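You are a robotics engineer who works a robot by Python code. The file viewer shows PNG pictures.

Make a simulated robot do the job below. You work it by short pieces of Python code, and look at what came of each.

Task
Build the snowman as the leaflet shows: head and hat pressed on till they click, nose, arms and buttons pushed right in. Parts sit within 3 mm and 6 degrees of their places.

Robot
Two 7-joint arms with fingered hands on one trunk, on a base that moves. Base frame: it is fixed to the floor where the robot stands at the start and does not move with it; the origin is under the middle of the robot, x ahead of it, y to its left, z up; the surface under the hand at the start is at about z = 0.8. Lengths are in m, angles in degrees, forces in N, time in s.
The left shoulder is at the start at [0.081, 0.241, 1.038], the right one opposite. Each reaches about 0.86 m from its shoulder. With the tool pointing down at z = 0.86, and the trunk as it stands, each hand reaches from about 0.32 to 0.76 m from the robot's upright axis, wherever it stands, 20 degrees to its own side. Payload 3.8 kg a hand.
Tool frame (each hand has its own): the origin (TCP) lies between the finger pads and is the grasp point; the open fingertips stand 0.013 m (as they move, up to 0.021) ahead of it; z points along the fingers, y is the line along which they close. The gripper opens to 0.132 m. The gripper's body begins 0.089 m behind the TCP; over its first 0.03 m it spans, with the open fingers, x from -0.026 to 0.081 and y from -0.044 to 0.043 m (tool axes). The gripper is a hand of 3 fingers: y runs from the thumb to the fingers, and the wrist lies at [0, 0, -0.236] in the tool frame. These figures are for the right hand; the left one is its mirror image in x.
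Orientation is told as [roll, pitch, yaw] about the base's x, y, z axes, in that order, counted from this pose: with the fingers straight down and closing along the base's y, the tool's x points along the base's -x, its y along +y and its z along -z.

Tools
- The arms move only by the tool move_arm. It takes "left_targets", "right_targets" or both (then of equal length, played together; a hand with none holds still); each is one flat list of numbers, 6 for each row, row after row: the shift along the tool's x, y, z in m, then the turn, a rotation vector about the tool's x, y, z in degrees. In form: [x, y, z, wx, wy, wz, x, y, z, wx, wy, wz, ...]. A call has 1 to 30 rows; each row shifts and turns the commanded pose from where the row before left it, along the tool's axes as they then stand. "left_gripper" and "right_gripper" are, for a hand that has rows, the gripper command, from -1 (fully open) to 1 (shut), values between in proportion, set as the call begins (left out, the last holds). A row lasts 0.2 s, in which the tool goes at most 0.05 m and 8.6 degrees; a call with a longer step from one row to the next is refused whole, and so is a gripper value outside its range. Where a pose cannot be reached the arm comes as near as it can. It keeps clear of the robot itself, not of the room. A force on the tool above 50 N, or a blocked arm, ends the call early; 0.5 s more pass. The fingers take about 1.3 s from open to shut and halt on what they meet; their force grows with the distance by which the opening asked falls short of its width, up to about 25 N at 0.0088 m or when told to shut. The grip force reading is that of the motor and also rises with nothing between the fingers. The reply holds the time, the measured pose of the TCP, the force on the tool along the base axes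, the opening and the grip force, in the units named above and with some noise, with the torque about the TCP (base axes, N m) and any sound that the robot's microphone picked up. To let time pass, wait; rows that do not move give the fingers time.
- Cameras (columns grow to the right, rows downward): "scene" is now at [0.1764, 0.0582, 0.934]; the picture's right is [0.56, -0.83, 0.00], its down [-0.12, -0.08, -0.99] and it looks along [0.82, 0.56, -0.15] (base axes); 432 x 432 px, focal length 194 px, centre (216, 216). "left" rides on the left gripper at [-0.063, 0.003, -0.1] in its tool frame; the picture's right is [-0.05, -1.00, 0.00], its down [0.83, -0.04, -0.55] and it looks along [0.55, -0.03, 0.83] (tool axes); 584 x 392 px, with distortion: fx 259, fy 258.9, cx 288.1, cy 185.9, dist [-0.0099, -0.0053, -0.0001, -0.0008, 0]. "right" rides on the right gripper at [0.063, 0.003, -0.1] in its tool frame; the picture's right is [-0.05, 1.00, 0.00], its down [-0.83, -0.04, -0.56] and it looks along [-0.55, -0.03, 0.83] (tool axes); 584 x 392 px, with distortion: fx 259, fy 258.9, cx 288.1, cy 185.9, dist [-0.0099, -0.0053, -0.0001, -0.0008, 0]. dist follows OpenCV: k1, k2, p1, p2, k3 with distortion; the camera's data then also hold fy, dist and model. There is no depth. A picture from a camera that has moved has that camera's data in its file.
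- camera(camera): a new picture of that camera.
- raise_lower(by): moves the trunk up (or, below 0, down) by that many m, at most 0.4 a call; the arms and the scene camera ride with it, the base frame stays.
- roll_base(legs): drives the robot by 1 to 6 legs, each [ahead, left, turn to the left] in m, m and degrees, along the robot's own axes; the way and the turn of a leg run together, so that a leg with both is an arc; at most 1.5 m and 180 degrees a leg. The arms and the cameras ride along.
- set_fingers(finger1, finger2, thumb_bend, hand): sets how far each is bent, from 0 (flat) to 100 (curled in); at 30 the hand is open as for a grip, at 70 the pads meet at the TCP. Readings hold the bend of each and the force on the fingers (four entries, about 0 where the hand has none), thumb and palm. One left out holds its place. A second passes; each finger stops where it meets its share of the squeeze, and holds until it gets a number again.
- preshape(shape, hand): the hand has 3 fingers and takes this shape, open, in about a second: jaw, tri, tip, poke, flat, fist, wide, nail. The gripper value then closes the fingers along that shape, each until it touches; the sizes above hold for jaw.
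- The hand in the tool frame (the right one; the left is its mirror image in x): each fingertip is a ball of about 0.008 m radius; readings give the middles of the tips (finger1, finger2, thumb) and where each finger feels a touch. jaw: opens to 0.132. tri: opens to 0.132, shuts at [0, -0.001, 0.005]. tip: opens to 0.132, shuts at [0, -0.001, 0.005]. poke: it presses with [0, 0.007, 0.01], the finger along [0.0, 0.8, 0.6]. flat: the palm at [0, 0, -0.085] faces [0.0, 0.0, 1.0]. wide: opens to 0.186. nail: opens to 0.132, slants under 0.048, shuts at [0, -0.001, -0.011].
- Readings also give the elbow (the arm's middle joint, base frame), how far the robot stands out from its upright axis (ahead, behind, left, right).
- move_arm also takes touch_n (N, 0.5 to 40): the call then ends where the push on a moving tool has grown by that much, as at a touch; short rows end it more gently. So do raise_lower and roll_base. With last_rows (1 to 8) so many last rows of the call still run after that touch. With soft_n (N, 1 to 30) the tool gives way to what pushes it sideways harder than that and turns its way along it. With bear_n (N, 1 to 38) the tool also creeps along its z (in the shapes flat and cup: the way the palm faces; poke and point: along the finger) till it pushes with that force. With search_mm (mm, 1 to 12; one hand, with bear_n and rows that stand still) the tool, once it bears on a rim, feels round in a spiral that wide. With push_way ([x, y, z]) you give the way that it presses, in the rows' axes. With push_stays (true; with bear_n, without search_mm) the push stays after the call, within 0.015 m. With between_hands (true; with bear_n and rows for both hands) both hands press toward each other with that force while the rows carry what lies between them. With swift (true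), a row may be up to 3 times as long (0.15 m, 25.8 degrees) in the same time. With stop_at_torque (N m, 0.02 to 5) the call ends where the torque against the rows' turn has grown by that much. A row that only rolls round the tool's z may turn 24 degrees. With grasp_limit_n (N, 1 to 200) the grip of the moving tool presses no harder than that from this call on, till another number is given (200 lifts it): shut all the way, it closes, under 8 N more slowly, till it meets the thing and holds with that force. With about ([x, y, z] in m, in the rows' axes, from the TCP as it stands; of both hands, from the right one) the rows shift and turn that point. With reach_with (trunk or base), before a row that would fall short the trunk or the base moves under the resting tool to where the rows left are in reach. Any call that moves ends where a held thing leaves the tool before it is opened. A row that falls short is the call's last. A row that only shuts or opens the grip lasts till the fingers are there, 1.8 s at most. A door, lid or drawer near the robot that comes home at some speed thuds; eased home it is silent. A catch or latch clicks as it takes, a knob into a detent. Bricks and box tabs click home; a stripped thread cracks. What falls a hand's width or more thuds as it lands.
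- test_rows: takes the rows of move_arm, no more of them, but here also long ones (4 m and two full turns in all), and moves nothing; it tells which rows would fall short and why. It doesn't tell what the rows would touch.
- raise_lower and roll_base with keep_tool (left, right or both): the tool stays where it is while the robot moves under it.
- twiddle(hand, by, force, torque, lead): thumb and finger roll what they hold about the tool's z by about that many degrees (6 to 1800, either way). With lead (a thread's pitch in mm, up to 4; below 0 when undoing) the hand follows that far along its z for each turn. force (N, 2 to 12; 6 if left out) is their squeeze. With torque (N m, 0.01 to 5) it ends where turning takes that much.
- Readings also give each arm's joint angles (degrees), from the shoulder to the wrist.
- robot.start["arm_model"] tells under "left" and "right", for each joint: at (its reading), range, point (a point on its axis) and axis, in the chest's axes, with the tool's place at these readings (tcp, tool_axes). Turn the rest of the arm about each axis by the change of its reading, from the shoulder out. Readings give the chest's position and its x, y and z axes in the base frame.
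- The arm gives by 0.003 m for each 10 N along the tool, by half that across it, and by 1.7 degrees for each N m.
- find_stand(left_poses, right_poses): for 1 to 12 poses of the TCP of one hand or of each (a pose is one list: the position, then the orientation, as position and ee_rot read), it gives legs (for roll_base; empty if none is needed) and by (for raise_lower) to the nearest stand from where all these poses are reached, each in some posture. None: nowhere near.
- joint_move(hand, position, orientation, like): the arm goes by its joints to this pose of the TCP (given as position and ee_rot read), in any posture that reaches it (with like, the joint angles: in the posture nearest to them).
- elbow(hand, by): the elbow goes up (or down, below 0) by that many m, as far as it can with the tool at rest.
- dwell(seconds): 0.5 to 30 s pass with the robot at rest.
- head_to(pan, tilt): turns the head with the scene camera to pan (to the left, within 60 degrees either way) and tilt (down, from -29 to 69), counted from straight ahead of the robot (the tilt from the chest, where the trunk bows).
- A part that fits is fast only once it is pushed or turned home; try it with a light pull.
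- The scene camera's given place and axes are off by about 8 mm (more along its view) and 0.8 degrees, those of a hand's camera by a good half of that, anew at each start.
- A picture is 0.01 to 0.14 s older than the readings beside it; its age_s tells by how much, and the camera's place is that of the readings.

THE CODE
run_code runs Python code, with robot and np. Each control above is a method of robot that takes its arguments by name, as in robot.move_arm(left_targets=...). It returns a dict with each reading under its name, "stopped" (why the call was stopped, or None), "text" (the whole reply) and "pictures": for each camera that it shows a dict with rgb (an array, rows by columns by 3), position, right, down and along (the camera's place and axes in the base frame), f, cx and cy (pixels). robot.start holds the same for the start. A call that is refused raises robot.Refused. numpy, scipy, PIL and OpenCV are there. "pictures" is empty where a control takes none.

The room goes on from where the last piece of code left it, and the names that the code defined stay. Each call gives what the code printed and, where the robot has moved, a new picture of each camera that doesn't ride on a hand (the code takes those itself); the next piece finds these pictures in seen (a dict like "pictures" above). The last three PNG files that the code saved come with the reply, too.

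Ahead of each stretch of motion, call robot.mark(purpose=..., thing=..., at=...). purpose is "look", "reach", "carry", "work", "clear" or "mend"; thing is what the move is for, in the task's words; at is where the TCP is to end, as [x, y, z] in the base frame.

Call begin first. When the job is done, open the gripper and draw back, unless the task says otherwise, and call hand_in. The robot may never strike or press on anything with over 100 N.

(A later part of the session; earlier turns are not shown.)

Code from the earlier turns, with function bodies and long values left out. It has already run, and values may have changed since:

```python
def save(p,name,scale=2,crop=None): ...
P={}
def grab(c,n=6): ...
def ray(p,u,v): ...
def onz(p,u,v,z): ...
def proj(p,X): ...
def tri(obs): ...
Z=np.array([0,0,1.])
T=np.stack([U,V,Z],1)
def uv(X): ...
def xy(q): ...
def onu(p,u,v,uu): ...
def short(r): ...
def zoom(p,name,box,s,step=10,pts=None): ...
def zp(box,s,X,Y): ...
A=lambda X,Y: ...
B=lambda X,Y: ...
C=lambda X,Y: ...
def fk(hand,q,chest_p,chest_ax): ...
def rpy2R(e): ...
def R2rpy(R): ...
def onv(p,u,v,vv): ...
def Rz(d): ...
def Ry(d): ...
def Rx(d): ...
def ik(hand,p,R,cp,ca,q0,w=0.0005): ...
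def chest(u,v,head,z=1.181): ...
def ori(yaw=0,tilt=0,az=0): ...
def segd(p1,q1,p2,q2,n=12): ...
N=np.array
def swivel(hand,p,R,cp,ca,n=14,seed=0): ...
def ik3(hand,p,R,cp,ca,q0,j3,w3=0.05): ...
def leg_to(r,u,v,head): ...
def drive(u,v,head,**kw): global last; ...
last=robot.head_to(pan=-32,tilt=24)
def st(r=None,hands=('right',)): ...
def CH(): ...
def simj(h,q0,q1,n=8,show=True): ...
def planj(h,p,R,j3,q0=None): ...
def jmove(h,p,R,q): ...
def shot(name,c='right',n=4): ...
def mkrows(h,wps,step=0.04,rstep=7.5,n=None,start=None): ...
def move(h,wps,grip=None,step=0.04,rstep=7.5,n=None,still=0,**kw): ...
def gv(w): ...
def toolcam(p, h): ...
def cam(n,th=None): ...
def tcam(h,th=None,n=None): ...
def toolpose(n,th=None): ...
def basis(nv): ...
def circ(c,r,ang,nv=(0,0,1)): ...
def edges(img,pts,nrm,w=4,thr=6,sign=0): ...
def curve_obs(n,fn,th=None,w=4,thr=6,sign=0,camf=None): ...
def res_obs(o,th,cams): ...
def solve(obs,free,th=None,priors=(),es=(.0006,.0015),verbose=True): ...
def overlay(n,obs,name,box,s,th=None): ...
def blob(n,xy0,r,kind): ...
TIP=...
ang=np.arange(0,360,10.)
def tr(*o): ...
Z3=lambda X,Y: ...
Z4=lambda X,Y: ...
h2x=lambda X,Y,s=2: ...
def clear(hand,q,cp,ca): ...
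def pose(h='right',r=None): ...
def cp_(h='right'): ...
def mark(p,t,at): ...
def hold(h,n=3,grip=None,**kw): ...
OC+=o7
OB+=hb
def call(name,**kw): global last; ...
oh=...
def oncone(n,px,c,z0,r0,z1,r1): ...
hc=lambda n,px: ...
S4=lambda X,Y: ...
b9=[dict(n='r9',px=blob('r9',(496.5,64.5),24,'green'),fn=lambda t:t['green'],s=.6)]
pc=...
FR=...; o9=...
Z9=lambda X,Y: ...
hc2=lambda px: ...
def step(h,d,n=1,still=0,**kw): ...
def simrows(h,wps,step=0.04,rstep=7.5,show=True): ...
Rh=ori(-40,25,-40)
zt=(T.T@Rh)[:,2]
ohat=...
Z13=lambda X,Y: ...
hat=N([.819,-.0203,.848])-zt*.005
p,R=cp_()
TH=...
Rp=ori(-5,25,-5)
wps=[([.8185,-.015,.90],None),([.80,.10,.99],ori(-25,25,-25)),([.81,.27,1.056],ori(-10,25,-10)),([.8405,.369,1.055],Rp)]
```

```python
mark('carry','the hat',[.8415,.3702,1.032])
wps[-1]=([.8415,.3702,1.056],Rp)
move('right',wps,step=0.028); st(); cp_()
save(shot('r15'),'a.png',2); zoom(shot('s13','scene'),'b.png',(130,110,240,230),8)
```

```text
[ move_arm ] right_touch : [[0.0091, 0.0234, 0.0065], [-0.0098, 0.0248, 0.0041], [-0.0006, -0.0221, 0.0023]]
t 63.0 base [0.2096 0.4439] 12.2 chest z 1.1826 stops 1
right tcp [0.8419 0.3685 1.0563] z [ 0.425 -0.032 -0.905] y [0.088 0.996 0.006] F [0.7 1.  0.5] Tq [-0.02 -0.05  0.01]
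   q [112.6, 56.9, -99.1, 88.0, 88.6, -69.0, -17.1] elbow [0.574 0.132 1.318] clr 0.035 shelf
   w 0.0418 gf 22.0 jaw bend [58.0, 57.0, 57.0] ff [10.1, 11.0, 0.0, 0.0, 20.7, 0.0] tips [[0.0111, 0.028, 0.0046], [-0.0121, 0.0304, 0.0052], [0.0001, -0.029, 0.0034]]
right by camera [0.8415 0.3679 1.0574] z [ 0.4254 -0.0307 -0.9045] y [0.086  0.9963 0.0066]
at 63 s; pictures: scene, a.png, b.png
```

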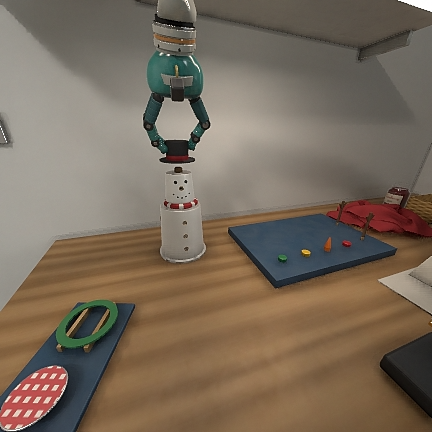

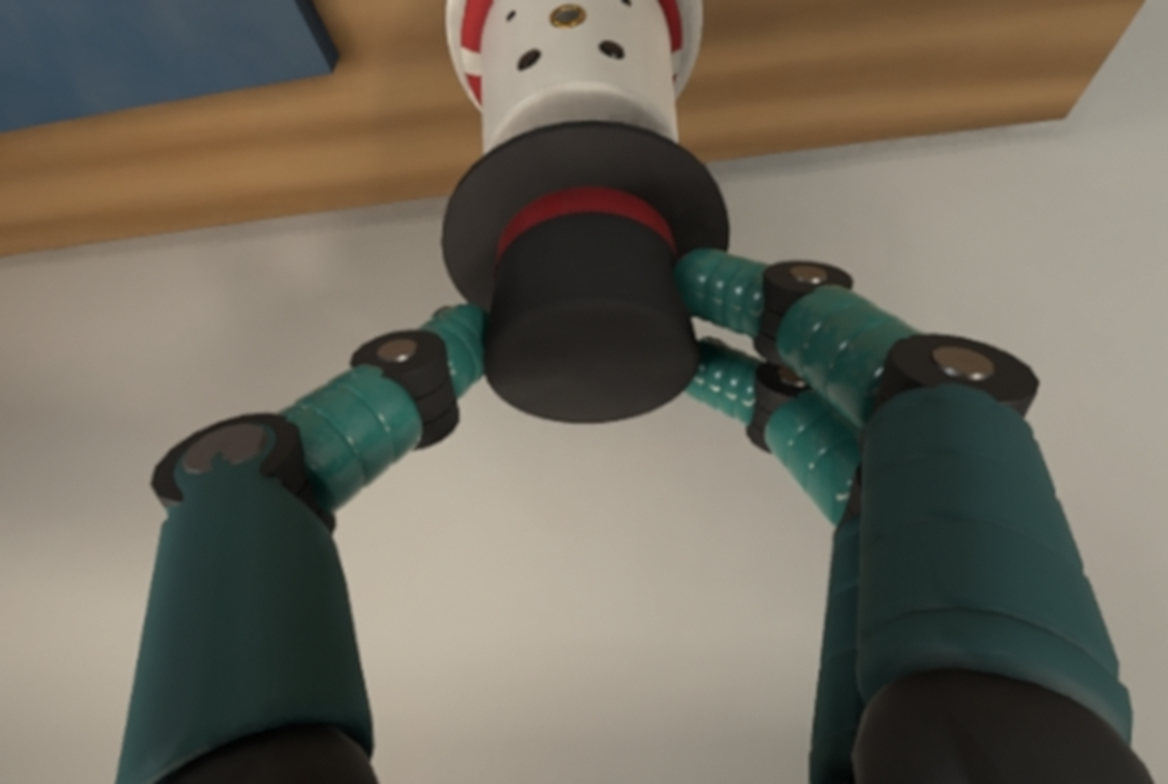

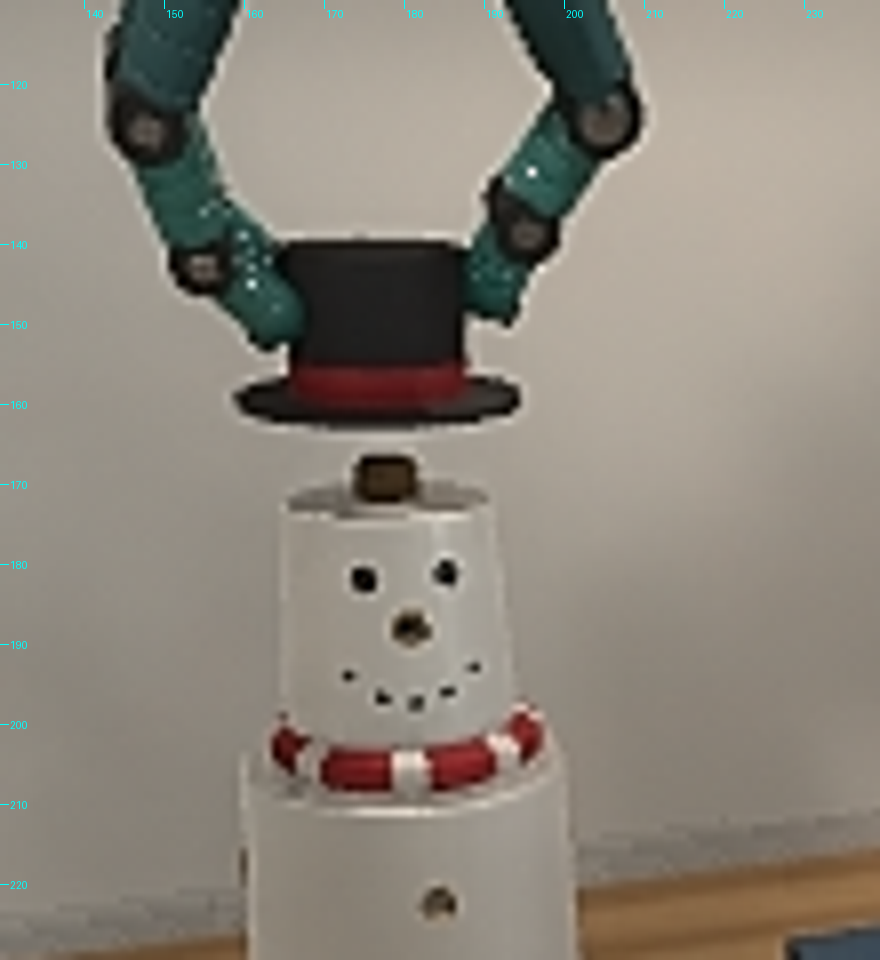

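```python
TH['e_r15']=np.zeros(6); pt,Rt=toolpose('r15')
p14,R14=toolpose('r14'); hin=R14.T@(N([.819,-.0203,.8209])-p14); print('predicted brim',pt+Rt@hin, 'axis',Rt@R14.T@Z)
TH['hb']=pt+Rt@hin; TH['ht']=TH['hb']+[0,0,.039]; TH['h2d']=N([.8427,.3702])
for it in range(3):
    g=[curve_obs('r15',lambda t,c,e:circ(t['hb'],t['brim_r'],np.arange(85,280,6.)+e),w=6-1.5*it,thr=4),
       curve_obs('r15',lambda t,c,e:circ(t['ht'],t['hat_r'],np.r_[np.arange(-80,81,8.),np.arange(130,231,10.)]+e),w=6-1.5*it,thr=2.5),
       curve_obs('r15',lambda t,c,e:circ([*t['h2d'],.9979],t['htop_r'],np.arange(105,246,7.)+e),w=5-it,thr=3)]
    TH=solve(g,['hb','ht','h2d'],verbose=it==2)
overlay('r15',g,'a.png',(200,0,390,230),4)
hcn=lambda n,px,c=(.8427,.3702): oncone(n,px,c,.937,TH['hbot_r'],.998,TH['htop_r'])
print('nose hole',hcn('r15',h2x(568,15)),hcn('r12',h2x(577,205)))
```

```text
predicted brim [0.8429 0.3672 1.024 ] axis [ 0.0001 -0.0086  1.    ]
hb [0.8465 0.3692 1.0236] +- [0.0002 0.0001 0.0004]
ht [0.8412 0.3692 1.0653] +- [0.0005 0.0002 0.0003]
h2d [0.845  0.3695] +- [0.0001 0.0002]
rms 1.1
nose hole (np.float64(179.8), np.float64(0.9679)) (np.float64(178.4), np.float64(0.9677))
at 63 s; pictures: a.png
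```

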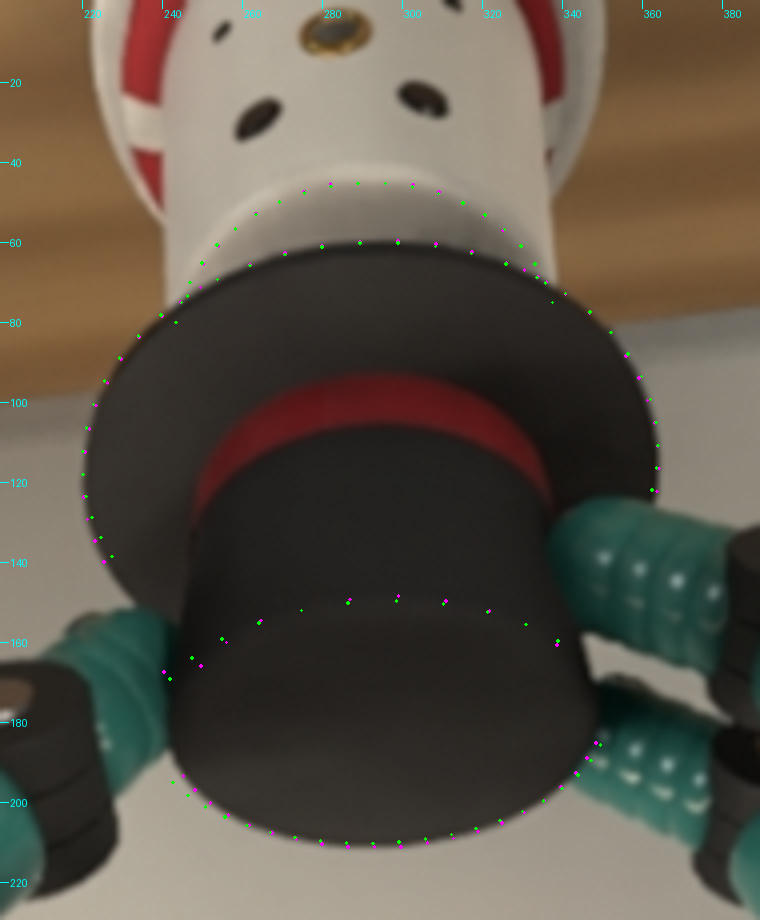

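```python
TH['e_r14']=np.zeros(6); TH['x14']=N([.819,-.0203]); TH['x15']=N([.8429,.3672]); TH['br']=.0382; TH['cr']=.025; TH['y14']=N([.819,-.0203]); TH['y15']=N([.8429,.3672])
for it in range(3):
    g=[curve_obs('r14',lambda t,c,e:circ([*t['x14'],.8215],t['br'],np.arange(55,235,6.)+e),w=6-1.5*it,thr=4),
       curve_obs('r15',lambda t,c,e:circ([*t['x15'],1.0246],t['br'],np.arange(90,270,6.)+e),w=6-1.5*it,thr=4),
       curve_obs('r14',lambda t,c,e:circ([*t['y14'],.860],t['cr'],np.arange(-110,31,8.)+e),w=6-1.5*it,thr=4),
       curve_obs('r15',lambda t,c,e:circ([*t['y15'],1.0631],t['cr'],np.arange(-75,66,8.)+e),w=6-1.5*it,thr=4)]
    TH=solve(g,['x14','x15','br','y14','y15','cr'],verbose=it==2)
for k in 'xy':
    z=.8215 if k=='x' else .86
    print(k,R14.T@(N([*TH[k+'14'],z])-p14),Rt.T@(N([*TH[k+'15'],z+.2031])-pt))
# head from the eyes and nose hole
print([hcn('r15',h2x(*p)) for p in [(529,59),(611,49),(568,15)]],[hcn('r12',h2x(*p)) for p in [(520,243),(635,242),(577,205)]])
```

```text
x14 [ 0.8214 -0.0199] +- [0.0001 0.0001]
x15 [0.8455 0.3693] +- [0.0002 0.0001]
br 0.0379 +- [0.0001]
y14 [ 0.8226 -0.021 ] +- [0.0004 0.0004]
y15 [0.8481 0.3691] +- [0.0005 0.0002]
cr 0.0237 +- [0.0004]
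rms 0.51
x [0.0113 0.001  0.031 ] [0.0105 0.0014 0.0313]
y [-0.0067  0.0008 -0.0031] [-0.0082  0.0017 -0.0024]
[(np.float64(202.3), np.float64(0.9815)), (np.float64(158.3), np.float64(0.9827)), (np.float64(179.8), np.float64(0.9679))] [(np.float64(200.6), np.float64(0.9821)), (np.float64(155.8), np.float64(0.9822)), (np.float64(178.4), np.float64(0.9677))]
at 63 s; pictures: none, as the robot has not moved
```

```python
move('right',[([.8394,.368,1.050],None),([.8394,.368,1.030],None)],step=0.004,touch_n=5); st(); cp_()
```

```text
STOPPED move_arm : stopped in row 7 (right hand): the force on the tool changed by as much as was asked; the commanded pose now lies on the row's line, as far along as the tool got
   [ move_arm ] right_touch : [[0.0091, 0.024, 0.0057], [-0.0093, 0.0255, 0.004], [-0.0008, -0.0222, 0.0036]]
t 64.9 base [0.2096 0.4439] 12.2 chest z 1.1827 stops 1
right tcp [0.8394 0.3703 1.0397] z [ 0.425 -0.032 -0.905] y [0.088 0.996 0.006] F [ 0.5 -0.1 -0.6] Tq [-0.02 -0.04  0.04]
   q [110.9, 56.2, -99.2, 88.7, 86.9, -67.9, -15.4] elbow [0.579 0.136 1.311] clr 0.053 shelf
   w 0.0414 gf 21.7 jaw bend [58.0, 57.0, 57.0] ff [10.3, 11.0, 0.0, 0.1, 20.8, 0.0] tips [[0.0111, 0.028, 0.0046], [-0.0121, 0.0304, 0.0052], [0.0001, -0.029, 0.0034]]
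right by camera [0.8383 0.3711 1.0396] z [ 0.4245 -0.0317 -0.9049] y [0.0861 0.9963 0.0055]
at 65 s; pictures: scene
```

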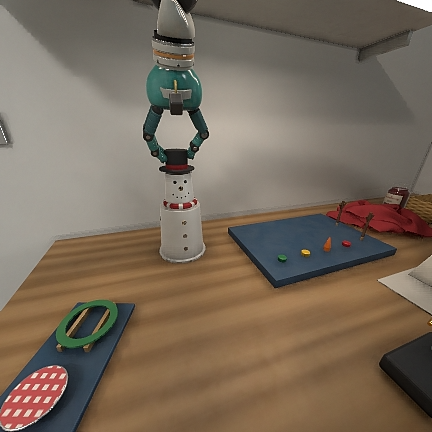

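```python
def way(h,d):
    w=pose(h)[1].T@xy(d); return [float(x) for x in w/np.linalg.norm(w)]
mark('work','the hat',[.8385,.370,1.032])
hold('right',7,bear_n=20,push_way=way('right',[0,0,-1])); st(); cp_()
zoom(shot('s14','scene'),'b.png',(130,110,240,270),6)
```

```text
[ move_arm ] left_mean force : [-0.08, 0.08, 0.13]
   [ move_arm ] right_mean force : [0.33, -3.26, 12.97]
   [ move_arm ] right_touch : [[0.0091, 0.0237, 0.0051], [-0.0093, 0.0238, 0.0042], [-0.0002, -0.0227, 0.0031]]
   [ move_arm ] heard : snap
t 66.4 base [0.2096 0.4439] 12.2 chest z 1.1832 stops 1
right tcp [0.8395 0.3697 1.0314] z [ 0.431 -0.033 -0.902] y [0.089 0.996 0.006] F [-0.4 -3.4 20.2] Tq [-0.15  0.   -0.05]
   q [110.0, 56.0, -99.3, 89.2, 85.4, -67.2, -14.2] elbow [0.578 0.134 1.305] clr 0.061 shelf
   w 0.0419 gf 22.3 jaw bend [59.0, 57.0, 57.0] ff [11.0, 11.1, 0.1, 0.0, 24.7, 0.0] tips [[0.012, 0.0274, 0.0041], [-0.0116, 0.0287, 0.0052], [0.0001, -0.0288, 0.0023]]
right by camera [0.8388 0.3697 1.0331] z [ 0.4335 -0.0325 -0.9006] y [0.0879 0.9961 0.0064]
at 66 s; pictures: scene, b.png
```

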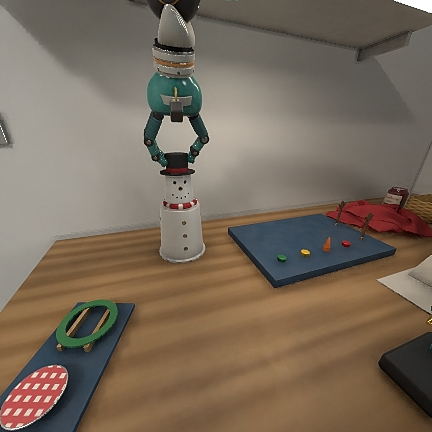

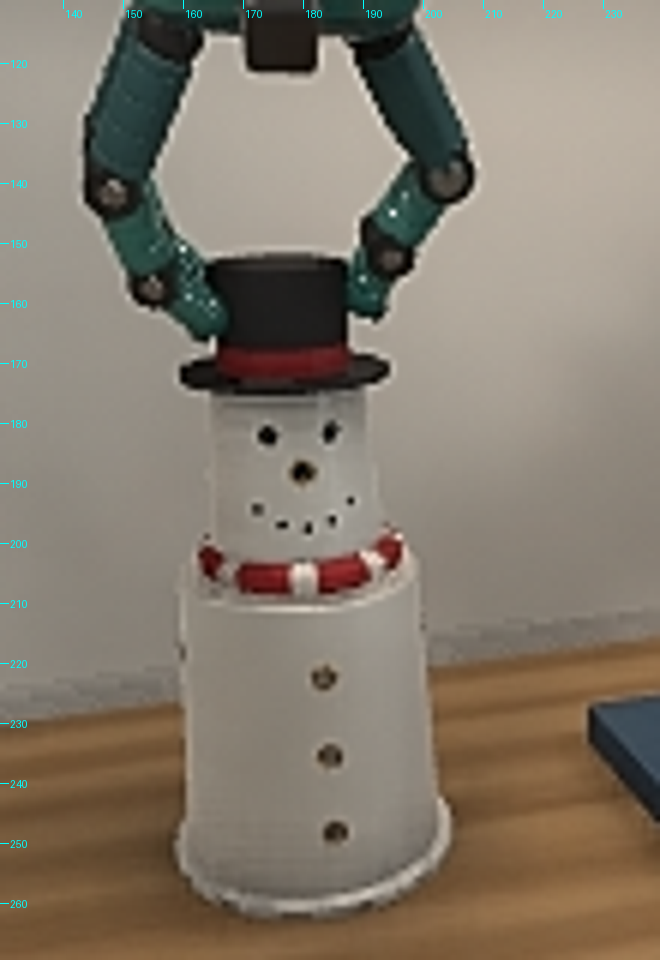

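```python
step('right',[0,-.001,.0105],n=3,still=3); st(); cp_()
HATC=N([.8427,.3702,1.024])
for az,tl in [(-30,40),(-40,40),(-45,45),(-35,35)]:
    RL=ori(az,tl,az); zl=(T.T@RL)[:,2]
    q,e,ea=ik('left',xy(HATC-zl*.005),RL,*CH(),N(last['left_joint angles']),w=0.002); pts=uv(fk('left',q,*CH())[2])
    print(az,tl,q.round(0),round(e,4),round(ea,1),'elbow',pts[3].round(2),'wrist',pts[5].round(2),clear('left',q,*CH()))
```

```text
[ move_arm ] left_mean force : [-0.01, 0.24, -0.13]
   [ move_arm ] right_mean force : [0.42, -1.85, 2.7]
   [ move_arm ] right_touch : [[0.0092, 0.0232, 0.0053], [-0.0099, 0.0242, 0.0038], [-0.0012, -0.0237, 0.003]]
t 67.7 base [0.2096 0.4439] 12.2 chest z 1.1828 stops 1
right tcp [0.8396 0.3705 1.0322] z [ 0.424 -0.036 -0.905] y [0.091 0.996 0.003] F [-0.6 -2.3  1.5] Tq [-0.    0.02  0.01]
   q [110.2, 56.1, -99.0, 89.0, 86.0, -67.8, -14.8] elbow [0.578 0.131 1.308] clr 0.058 shelf
   w 0.042 gf 21.9 jaw bend [59.0, 57.0, 57.0] ff [10.8, 11.2, 0.0, 0.0, 22.6, 0.0] tips [[0.0124, 0.0274, 0.0048], [-0.0116, 0.0287, 0.0052], [0.0001, -0.0288, 0.0023]]
right by camera [0.8381 0.3699 1.0327] z [ 0.4241 -0.0325 -0.905 ] y [0.0865 0.9962 0.0048]
-30 40 [ -66.  147.   78.  117. -113.   15.  -37.] 0.2656 21.7 elbow [0.33 0.91 1.32] wrist [0.52 0.7  1.23] (np.float64(0.208), 'shelf')
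-40 40 [ -66.  147.   78.  116. -104.   13.  -52.] 0.2647 20.0 elbow [0.33 0.91 1.32] wrist [0.52 0.7  1.23] (np.float64(0.208), 'shelf')
-45 45 [ -66.  147.   77.  116. -105.   10.  -55.] 0.2631 16.3 elbow [0.33 0.91 1.32] wrist [0.53 0.7  1.22] (np.float64(0.208), 'shelf')
-35 35 [ -66.  147.   79.  116. -103.   16.  -50.] 0.2668 24.0 elbow [0.33 0.91 1.32] wrist [0.52 0.7  1.23] (np.float64(0.208), 'shelf')
at 68 s; pictures: scene
```

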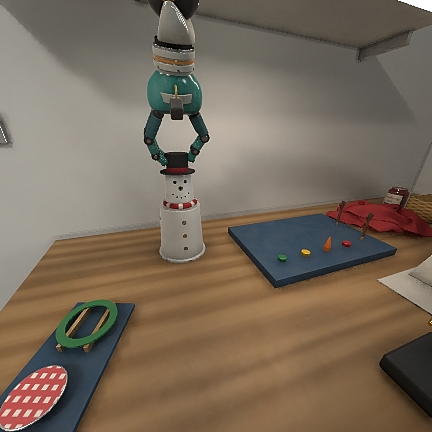

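```python
step('right',[0,-.0005,.003],n=1,still=3); st(); cp_()
RL=ori(-35,40,-35); zl=(T.T@RL)[:,2]
sol=swivel('left',xy(HATC-zl*.005),RL,*CH(),n=25)
for q in sorted(sol,key=lambda q:q[2]):
    pts=uv(fk('left',q,*CH())[2]); print(q.round(0),'elbow',pts[3].round(2),'wrist',pts[5].round(2),float(clear('left',q,*CH())[0]))
print(last['left_joint angles'])
```

```text
[ move_arm ] left_mean force : [0.31, -0.07, -0.08]
   [ move_arm ] right_mean force : [-1.01, -0.54, -3.18]
   [ move_arm ] right_touch : [[0.0093, 0.0231, 0.0067], [-0.0096, 0.0247, 0.0043], [-0.001, -0.0236, 0.0031]]
t 68.6 base [0.2096 0.4439] 12.2 chest z 1.1828 stops 1
right tcp [0.8417 0.3701 1.0338] z [ 0.421 -0.032 -0.906] y [0.087 0.996 0.005] F [-0.8 -0.2 -4.6] Tq [0.02 0.05 0.02]
   q [110.1, 56.3, -98.8, 88.9, 86.2, -67.9, -15.2] elbow [0.58  0.133 1.306] clr 0.057 shelf
   w 0.0417 gf 22.4 jaw bend [58.0, 57.0, 57.0] ff [11.0, 11.1, 0.1, 0.0, 20.8, 0.0] tips [[0.0124, 0.0274, 0.0048], [-0.0116, 0.0287, 0.0052], [0.0001, -0.0288, 0.0023]]
right by camera [0.839  0.3699 1.034 ] z [ 0.4213 -0.031  -0.9064] y [0.0853 0.9963 0.0055]
[ 115.   14. -101.   58.  -74.   36.  -68.] elbow [0.5  0.66 1.27] wrist [0.72 0.46 1.21] 0.103
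[112.  14. -97.  58. -80.  39. -67.] elbow [0.5  0.66 1.26] wrist [0.72 0.46 1.21] 0.103
[112.  14. -96.  58. -80.  39. -67.] elbow [0.5  0.66 1.26] wrist [0.72 0.46 1.21] 0.103
[104.  14. -81.  58. -96.  48. -67.] elbow [0.51 0.68 1.23] wrist [0.72 0.46 1.21] 0.103
[102.  13. -77.  58.  80. -50. 113.] elbow [0.51 0.68 1.22] wrist [0.72 0.46 1.21] 0.103
[102.  13. -76.  58.  80. -51. 113.] elbow [0.51 0.68 1.21] wrist [0.72 0.46 1.21] 0.103
[ 100.   13.  -72.   58. -104.   53.  -68.] elbow [0.51 0.68 1.2 ] wrist [0.72 0.46 1.21] 0.103
[  97.   12.  -67.   57. -108.   56.  -69.] elbow [0.51 0.68 1.19] wrist [0.72 0.46 1.21] 0.103
[ 96.  11. -65.  57.  70. -57. 111.] elbow [0.51 0.68 1.19] wrist [0.72 0.46 1.21] 0.103
[  94.   10.  -61.   57. -114.   60.  -71.] elbow [0.51 0.67 1.17] wrist [0.72 0.46 1.21] 0.103
[  94.   10.  -61.   57. -114.   60.  -71.] elbow [0.51 0.67 1.17] wrist [0.72 0.46 1.21] 0.103
[ 94.  10. -59.  57.  65. -60. 109.] elbow [0.51 0.67 1.17] wrist [0.72 0.46 1.21] 0.103
[ 91.   8. -53.  57.  59. -64. 107.] elbow [0.51 0.67 1.16] wrist [0.72 0.46 1.21] 0.103
[ 89.   7. -50.  57.  56. -65. 106.] elbow [0.51 0.66 1.15] wrist [0.72 0.46 1.21] 0.103
[ 89.   6. -48.  57.  55. -66. 105.] elbow [0.51 0.66 1.14] wrist [0.72 0.46 1.21] 0.103
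[ 83.  -0. -33.  57.  41. -73.  99.] elbow [0.5  0.64 1.11] wrist [0.72 0.46 1.21] 0.103
[ 81.  -5. -24.  57.  33. -76.  94.] elbow [0.49 0.62 1.1 ] wrist [0.72 0.46 1.21] 0.103
[ 81.  -5. -23.  57.  32. -76.  94.] elbow [0.49 0.62 1.1 ] wrist [0.72 0.46 1.21] 0.103
[ 80.  -7. -21.  57.  30. -77.  92.] elbow [0.49 0.62 1.09] wrist [0.72 0.46 1.21] 0.103
[ 79. -10. -15.  57.  24. -79.  89.] elbow [0.48 0.6  1.09] wrist [0.72 0.46 1.21] 0.103
[ 78. -14.  -6.  56.  16. -81.  84.] elbow [0.47 0.58 1.08] wrist [0.72 0.46 1.21] 0.103
[ 78. -21.   6.  56.   5. -82.  78.] elbow [0.46 0.56 1.08] wrist [0.72 0.46 1.21] 0.103
[5.0, 141.8, 24.0, 86.1, -37.4, 105.0, -71.8]
at 69 s; pictures: scene
```

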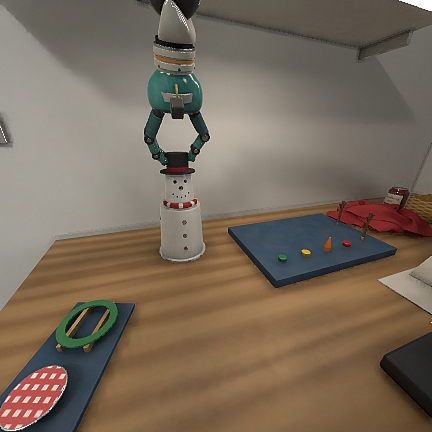

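```python
mark('clear','the hat',[.78,.365,1.06])
step('right',[0,0,-.002],n=1)
hold('right',1,grip=gv(.075)); st(); cp_()
save(shot('r16'),'a.png',2)
PL0=HATC-zl*.10
qL=planj('left',PL0,RL,-90,q0=[110,15,-90,70,-88,42,-67]); simj('left',last['left_joint angles'],qL,10)
nose=N([.699,.044,.838])
wps=[([.80,.366,1.06],None),([.755,.30,1.05],ori(5,18,-5)),([.71,.13,.97],ori(40,5,0)),([.699,.044,.89],ori(60))]
print(simrows('right',wps))
```

```text
[ move_arm ] right_touch : [[0.0084, 0.0229, 0.0057], [-0.0097, 0.0245, 0.0038], [-0.0013, -0.0237, 0.0028]]
   [ move_arm ] left_mean force : [0.02, -0.02, -0.19]
   [ move_arm ] right_mean force : [-0.35, -0.24, 0.87]
t 70.7 base [0.2096 0.4439] 12.2 chest z 1.1828 stops 1
right tcp [0.8399 0.3688 1.0311] z [ 0.423 -0.032 -0.906] y [0.087 0.996 0.005] F [-0.6  1.1  0.9] Tq [0.01 0.01 0.03]
   q [109.9, 56.2, -98.9, 89.1, 85.9, -67.7, -14.9] elbow [0.58  0.135 1.307] clr 0.059 shelf
   w 0.0738 gf 0.0 jaw bend [48.0, 47.0, 48.0] ff [0.1, 0.0, 0.1, 0.0, 0.0, 0.0] tips [[0.0123, 0.0449, 0.0051], [-0.0123, 0.0449, 0.0047], [-0.0003, -0.0462, 0.0043]]
right by camera [0.8396 0.3694 1.0316] z [ 0.4247 -0.0316 -0.9048] y [0.087  0.9962 0.0061]
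q [116.5  28.4 -90.   78.2 -87.   45.6 -57.1] err 0.0 0.0
   0.0 [0.451 0.864 1.303] z [ 0.  0. -1.] elbow [0.17 0.88 1.44] 0.338 shelf
   0.1 [0.455 0.931 1.289] z [ 0.2  -0.1  -0.97] elbow [0.14 0.92 1.4 ] 0.393 shelf
   0.2 [0.476 0.977 1.253] z [ 0.35 -0.2  -0.92] elbow [0.13 0.96 1.34] 0.425 shelf
   0.3 [0.519 0.995 1.206] z [ 0.44 -0.29 -0.85] elbow [0.15 0.99 1.29] 0.425 shelf
   0.4 [0.582 0.976 1.159] z [ 0.49 -0.37 -0.79] elbow [0.19 1.   1.24] 0.392 shelf
   0.5 [0.654 0.921 1.125] z [ 0.49 -0.44 -0.75] elbow [0.25 1.   1.21] 0.33 shelf
   0.6 [0.721 0.834 1.105] z [ 0.48 -0.49 -0.73] elbow [0.32 0.97 1.2 ] 0.248 shelf
   0.7 [0.771 0.726 1.1  ] z [ 0.45 -0.5  -0.74] elbow [0.39 0.93 1.21] 0.161 shelf
   0.8 [0.798 0.611 1.102] z [ 0.45 -0.48 -0.76] elbow [0.44 0.88 1.24] 0.076 shelf
   0.9 [0.802 0.501 1.103] z [ 0.47 -0.43 -0.77] elbow [0.47 0.81 1.27] 0.058 shelf
   1.0 [0.79  0.407 1.101] z [ 0.53 -0.37 -0.77] elbow [0.49 0.73 1.31] 0.081 shelf
   [0.786 0.351 1.059] [114.  64. -98. 102.  89. -72. -14.] 0.0 0.0 0.062 shelf
   [0.748 0.283 1.046] [112.  76. -99. 110.  93. -72. -30.] 0.0 0.0 0.075 shelf
   [0.728 0.218 1.021] [ 109.   86. -100.  112.   96.  -71.  -53.] 0.0 0.0 0.089 shelf
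   [0.715 0.154 0.986] [ 104.   92. -102.  110.   99.  -69.  -77.] 0.0 0.0 0.108 shelf
   [0.704 0.097 0.944] [  98.   96. -105.  105.  100.  -66. -100.] 0.0 0.0 0.111 leafTop
   [0.699 0.044 0.89 ] [  91.   95. -108.   98.  103.  -60. -122.] 0.0 0.0 0.071 leafTop
(0.055, 'shelf')
at 71 s; pictures: scene, a.png
```

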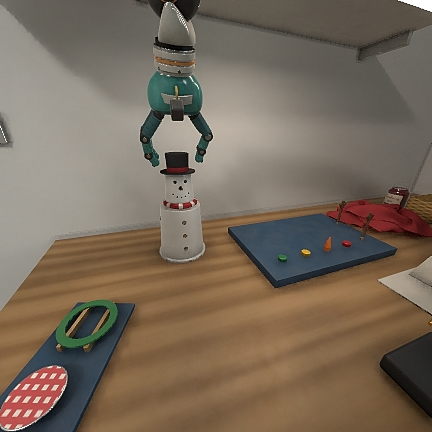

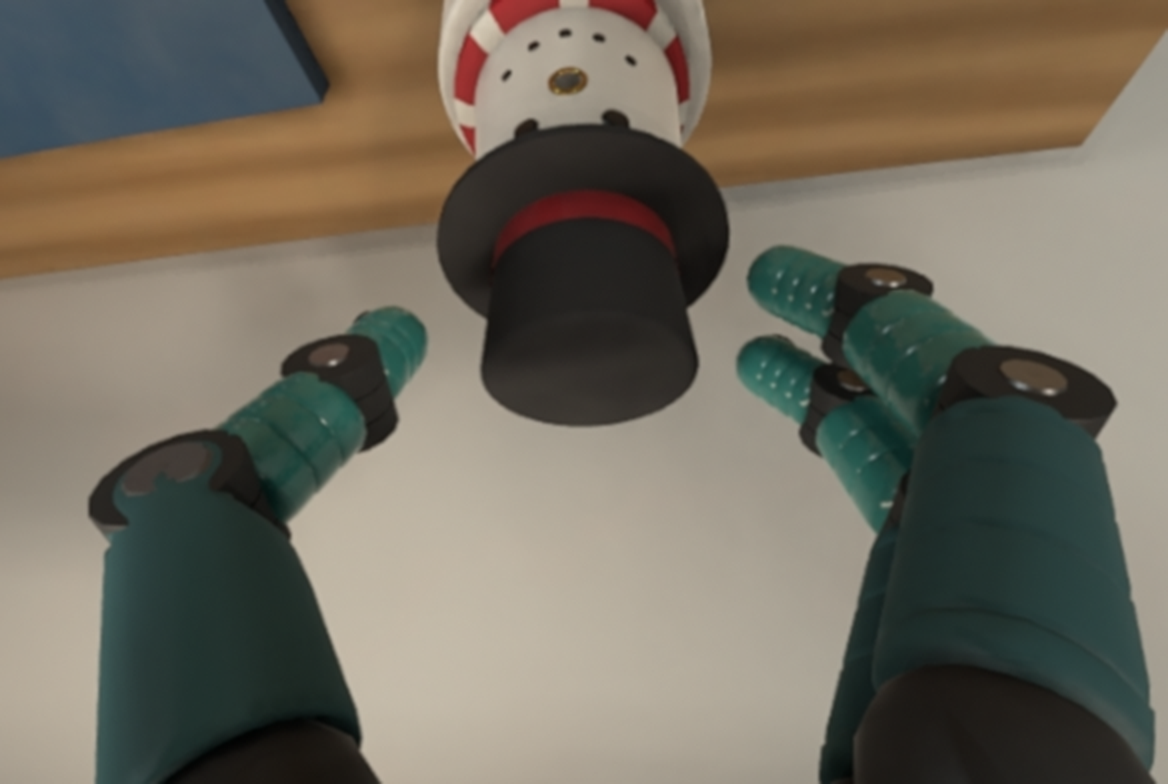

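```python
mark('reach','the nose',nose)
move('right',wps,step=0.035); st(); cp_()
save(shot('r17'),'a.png',2)
PL0=N([.72,.52,1.12]); qL=planj('left',PL0,RL,-85,q0=[110,35,-90,80,-88,45,-57]); simj('left',last['left_joint angles'],qL,8)
```

```text
t 73.9 base [0.2096 0.4439] 12.2 chest z 1.1838 stops 1
right tcp [0.7002 0.0425 0.8914] z [-0.002 -0.003 -1.   ] y [-0.866  0.5   -0.   ] F [-0.1 -0.1  0.5] Tq [-0.02 -0.   -0.01]
   q [90.1, 94.2, -107.8, 96.7, 103.4, -60.7, -123.2] elbow [ 0.451 -0.049  1.268] clr 0.072 leafTop
   w 0.0739 gf 0.1 jaw bend [47.0, 47.0, 48.0] ff [0.1, 0.0, 0.0, 0.1, 0.0, 0.0] tips [[0.0123, 0.0449, 0.0051], [-0.0123, 0.0449, 0.0047], [-0.0003, -0.0462, 0.0043]]
right by camera [0.6991 0.0427 0.8909] z [-0.0034  0.0002 -1.    ] y [-0.8667  0.4988  0.003 ]
q [112.1  52.1 -85.  104.2 -91.5  48.9 -54.3] err 0.0 0.0
   0.0 [0.45  0.865 1.302] z [ 0.  0. -1.] elbow [0.17 0.87 1.44] 0.339 shelf
   0.12 [0.451 0.932 1.281] z [ 0.19 -0.06 -0.98] elbow [0.13 0.92 1.4 ] 0.394 shelf
   0.25 [0.474 0.971 1.238] z [ 0.33 -0.13 -0.94] elbow [0.12 0.96 1.35] 0.416 shelf
   0.38 [0.523 0.972 1.189] z [ 0.42 -0.2  -0.89] elbow [0.15 0.99 1.29] 0.399 shelf
   0.5 [0.591 0.929 1.15 ] z [ 0.47 -0.27 -0.84] elbow [0.2  1.   1.26] 0.344 shelf
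   0.62 [0.658 0.848 1.13 ] z [ 0.49 -0.33 -0.81] elbow [0.26 0.99 1.24] 0.261 shelf
   0.75 [0.707 0.741 1.125] z [ 0.5  -0.37 -0.78] elbow [0.33 0.96 1.25] 0.174 shelf
   0.88 [0.727 0.624 1.125] z [ 0.51 -0.38 -0.77] elbow [0.39 0.92 1.28] 0.12 shelf
   1.0 [0.72 0.52 1.12] z [ 0.53 -0.37 -0.77] elbow [0.43 0.85 1.32] 0.13 shelf
at 74 s; pictures: scene, a.png
```

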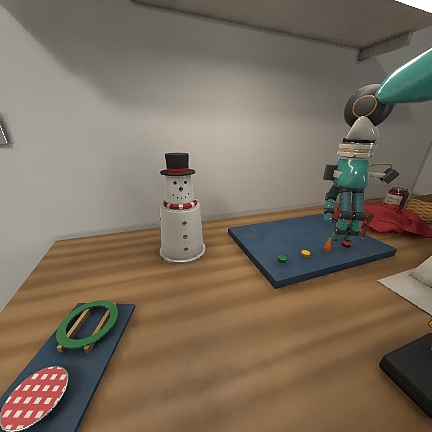

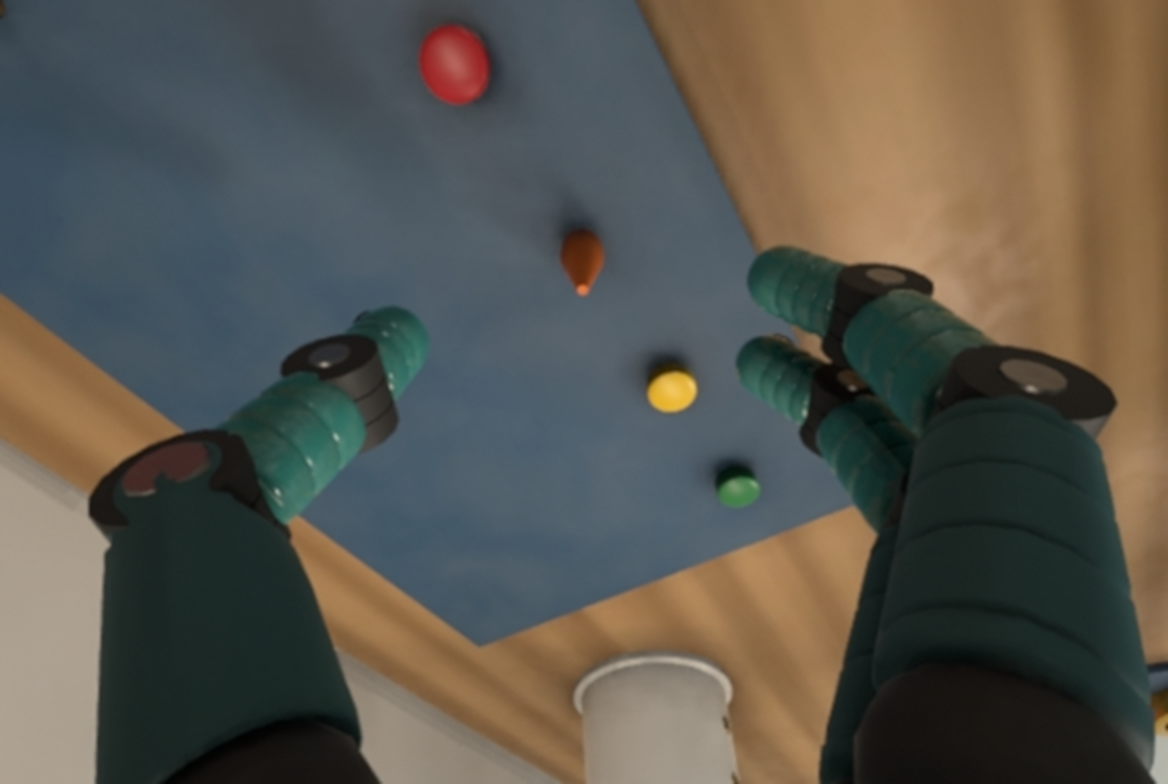

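```python
mark('reach','the hat, to steady the snowman',HATC)
jmove('left',PL0,RL,qL); st(hands=('left','right')); cp_('left')
save(shot('l3','left'),'a.png',2)
```

```text
t 78.4 base [0.2096 0.4439] 12.2 chest z 1.1832 stops 1
left tcp [0.7213 0.5203 1.1205] z [ 0.527 -0.366 -0.767] y [0.571 0.821 0.   ] F [0.3 0.1 0.3] Tq [-0.   -0.01  0.  ]
   q [110.3, 52.1, -81.8, 104.6, -93.0, 51.5, -53.9] elbow [0.432 0.858 1.313] clr 0.129 shelf
   w 0.132 gf 0.0 jaw bend [30.0, 30.0, 30.0] ff [0.0, 0.0, 0.0, 0.1, 0.0, 0.1] tips [[-0.0118, 0.075, 0.0042], [0.0112, 0.0741, 0.005], [0.0004, -0.0743, 0.004]]
right tcp [0.6996 0.0433 0.8921] z [-0.    -0.004 -1.   ] y [-0.865  0.502 -0.002] F [-0.7 -0.3 -0.6] Tq [ 0.06  0.03 -0.02]
   q [90.6, 94.8, -107.7, 97.2, 103.2, -60.9, -122.9] elbow [ 0.454 -0.048  1.267] clr 0.073 leafTop
   w 0.0739 gf 0.0 jaw bend [47.0, 47.0, 48.0] ff [0.0, 0.0, 0.0, 0.0, 0.0, 0.0] tips [[0.0123, 0.0449, 0.0051], [-0.0123, 0.0449, 0.0047], [-0.0003, -0.0462, 0.0043]]
left by camera [0.7189 0.5202 1.1217] z [ 0.5262 -0.3675 -0.7669] y [ 0.5716  0.8205 -0.001 ]
at 78 s; pictures: scene, a.png
```

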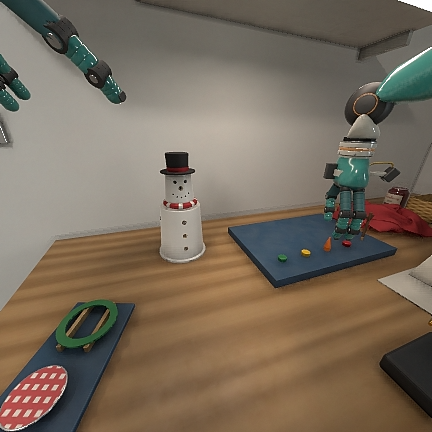

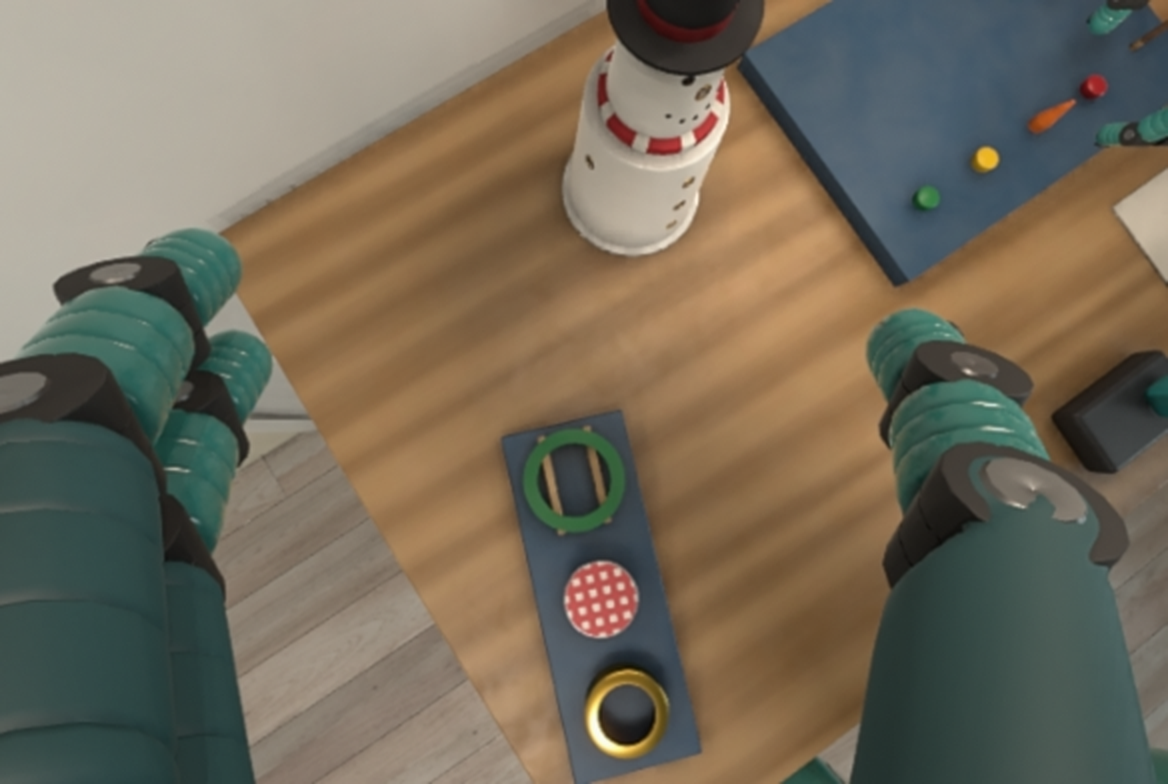

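```python
TH['e_r17']=np.zeros(6)
b17=[dict(n='r17',px=blob('r17',p,r,k),fn=lambda t,k=k:t[k],s=.6) for k,p,r in [('red',(227.3,32),25),('yellow',(335.5,194),17),('green',(368.5,243),15)]]
nt=[dict(n=n,px=N(p),fn=lambda t:t['nosetip'],s=.6) for n,p in [('r3',Z3(193,166)),('r4',Z4(239,136)),('r17',(290.9,144.6)),('s4',S4(810,418))]]
pc+=[dict(n='r17',px=N(h2x(481,646)),fn=lambda t:t['padBL'],s=.8)]
ALL=OB+TIP+OC+oh+o9[:1]+b9+pc+b17+nt; FR=FR+['e_r17','nosetip']
TH=solve(ALL,FR)
zoom(P['r17'],'a.png',(260,100,390,265),7); zoom(P['l3'],'b.png',(440,20,584,120),8)
```

```text
m_right [-0.0011  0.0037 -0.0009  0.003   0.0028 -0.0029] +- [0.0004 0.0004 0.0006 0.0019 0.0014 0.002 ]
m_scene [-0.0012 -0.0076 -0.0051  0.0087 -0.0002 -0.015 ] +- [0.002  0.002  0.0011 0.0039 0.0038 0.0026]
green [0.6989 0.1735 0.8272] +- [0.0005 0.0006 0.0008]
yellow [0.6989 0.1087 0.8273] +- [0.0005 0.0006 0.0008]
red [ 0.6994 -0.0213  0.8264] +- [0.0006 0.0007 0.001 ]
h1 [0.7861 0.3704 0.8343] +- [0.0007 0.0006 0.0009]
h2 [0.7879 0.3704 0.8665] +- [0.0007 0.0005 0.0008]
h3 [0.7901 0.3704 0.8981] +- [0.0007 0.0005 0.001 ]
e_r1 [-0.0001 -0.0002  0.0003 -0.0004  0.0001 -0.0012] +- [0.0005 0.0005 0.0005 0.0011 0.0011 0.0011]
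e_r2 [ 0.0003  0.0003  0.0001  0.0004 -0.0006  0.0015] +- [0.0005 0.0005 0.0005 0.0011 0.0012 0.0011]
e_r3 [-0.0001 -0.0006 -0.0003 -0.0015  0.0007 -0.0002] +- [0.0004 0.0004 0.0004 0.0011 0.0012 0.001 ]
e_r4 [ 0.0001  0.0005 -0.0006  0.0012  0.0001  0.    ] +- [0.0004 0.0004 0.0004 0.0012 0.0013 0.001 ]
e_s3 [-0.0001  0.      0.      0.0001 -0.0001 -0.    ] +- [0.0006 0.0005 0.0005 0.0013 0.0013 0.0013]
e_s4 [ 0.0001 -0.      0.     -0.0003  0.      0.0001] +- [0.0006 0.0005 0.0005 0.0013 0.0013 0.0013]
e_r5 [ 0.0002  0.0003  0.      0.0002 -0.0001  0.0007] +- [0.0004 0.0004 0.0004 0.0014 0.0014 0.0014]
e_r7 [ 0.     -0.0002 -0.     -0.0001 -0.0002 -0.0002] +- [0.0004 0.0004 0.0005 0.0014 0.0014 0.0015]
e_r9 [-0.0001  0.0005  0.001   0.0012  0.      0.0001] +- [0.0004 0.0005 0.0005 0.0014 0.0014 0.0014]
scarf [0.7544 0.1765 0.8288] +- [0.0005 0.0005 0.0008]
scarf_r 0.0391 +- [0.0001]
btop [0.8378 0.3693 0.9246] +- [0.0006 0.0005 0.0008]
btop_r 0.046 +- [0.0002]
htop [0.8193 0.0739 0.8809] +- [0.0005 0.0005 0.0007]
htop_r 0.0281 +- [0.0001]
hbot_r 0.0326 +- [0.0005]
padBL [0.8875 0.2241 0.8204] +- [0.0011 0.0007 0.0011]
e_r17 [-0.0002 -0.0005 -0.0006 -0.0011  0.0003 -0.0004] +- [0.0004 0.0005 0.0005 0.0014 0.0014 0.0013]
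nosetip [0.6992 0.0437 0.8564] +- [0.0005 0.0006 0.0009]
rms 0.45
at 78 s; pictures: a.png, b.png
```

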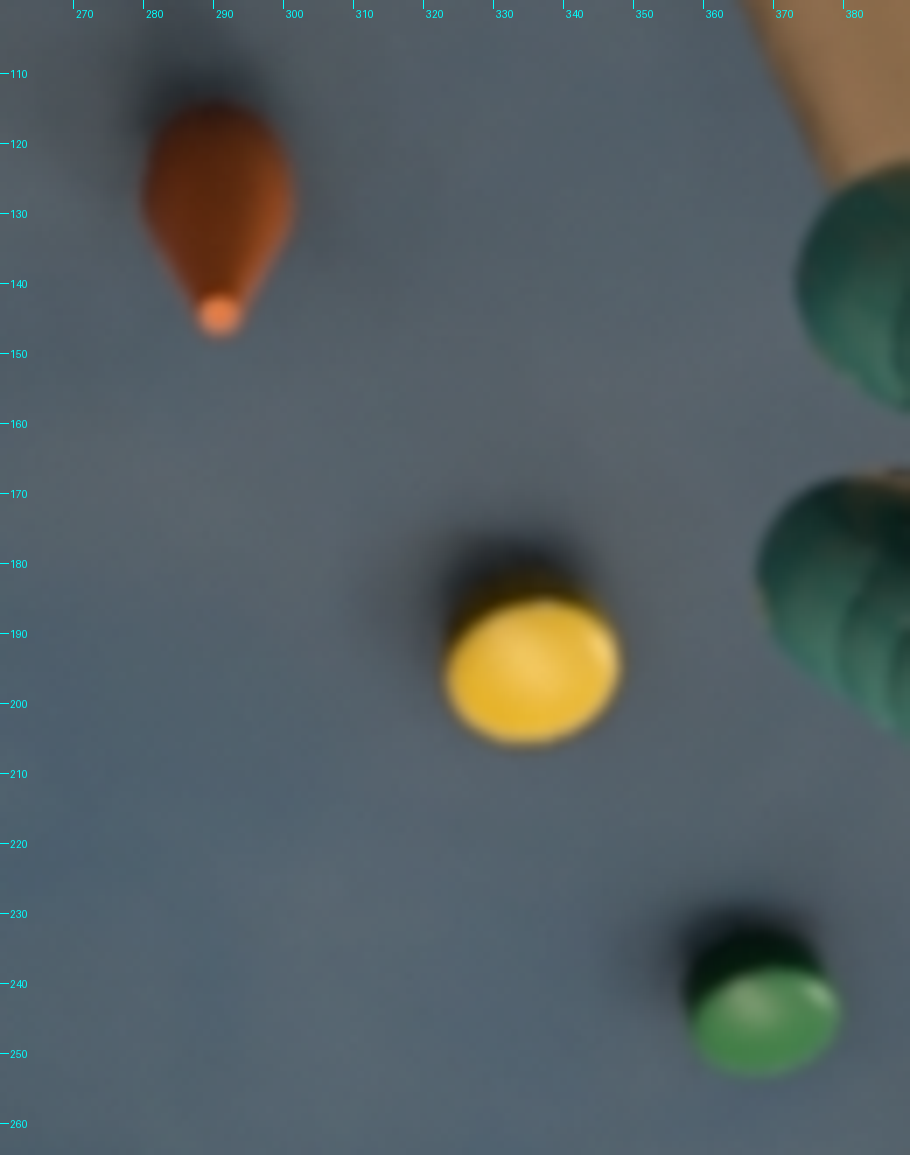

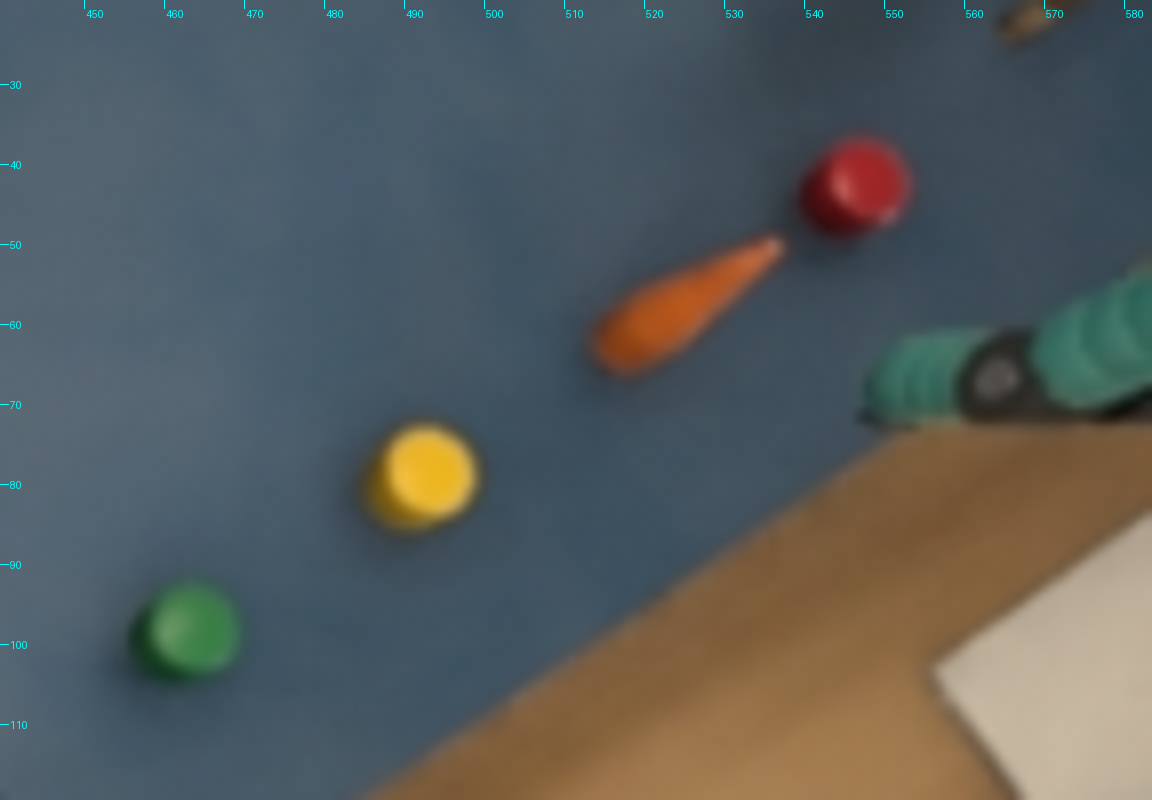

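```python
TH['e_r6']=np.zeros(6); TH['e_l3']=np.zeros(6)
zoom(P['r6'],'a.png',(60,0,320,85),6); zoom(P['r5'],'b.png',(0,0,160,75),8)
TH['yt']=N([.6989,.1087,.829]); TH['yr']=.0095
for it in range(3):
    g=[curve_obs('r17',lambda t,c,e:circ(t['yt'],t['yr'],np.arange(0,360,15.)+e),w=3)]+[curve_obs(n,lambda t,c,e:circ(t['yt'],t['yr'],np.arange(170,360,15.)+e),w=4) for n in ('r4','r5','r6','r3')]
    TH=solve(g,['yt','yr'],verbose=it==2)
c=cam('r17'); Z17=lambda X,Y: zp((260,100),7,X,Y)
for z in (.82,.822,.824): print(z,'yellow foot',np.linalg.norm(onz(c,*Z17(525,557),z)[:2]-TH['yt'][:2]),'nose foot',np.linalg.norm(onz(c,*Z17(215,100),z)[:2]-TH['nosetip'][:2]))
for z in (.828,.83,.832): print('nose widest',onz(c,*Z17(141,200),z),onz(c,*Z17(296,200),z),np.linalg.norm(onz(c,*Z17(141,200),z)-onz(c,*Z17(296,200),z)))
overlay('r6',g,'c.png',(60,0,150,85),8)
```

```text
yt [0.6991 0.109  0.83  ] +- [0.0001 0.0001 0.0002]
yr 0.0093 +- [0.0001]
rms 0.73
0.82 yellow foot 0.009008043303284528 nose foot 0.006249608103785006
0.822 yellow foot 0.010273315962360285 nose foot 0.006892021067093
0.824 yellow foot 0.011549884317919586 nose foot 0.0075344686812863545
nose widest [0.7057 0.0405 0.828 ] [0.6933 0.0485 0.828 ] 0.014750174103835422
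nose widest [0.7052 0.0399 0.83  ] [0.6929 0.0478 0.83  ] 0.014571584464116799
nose widest [0.7047 0.0393 0.832 ] [0.6926 0.0471 0.832 ] 0.014392994824398087
at 78 s; pictures: a.png, b.png, c.png
```

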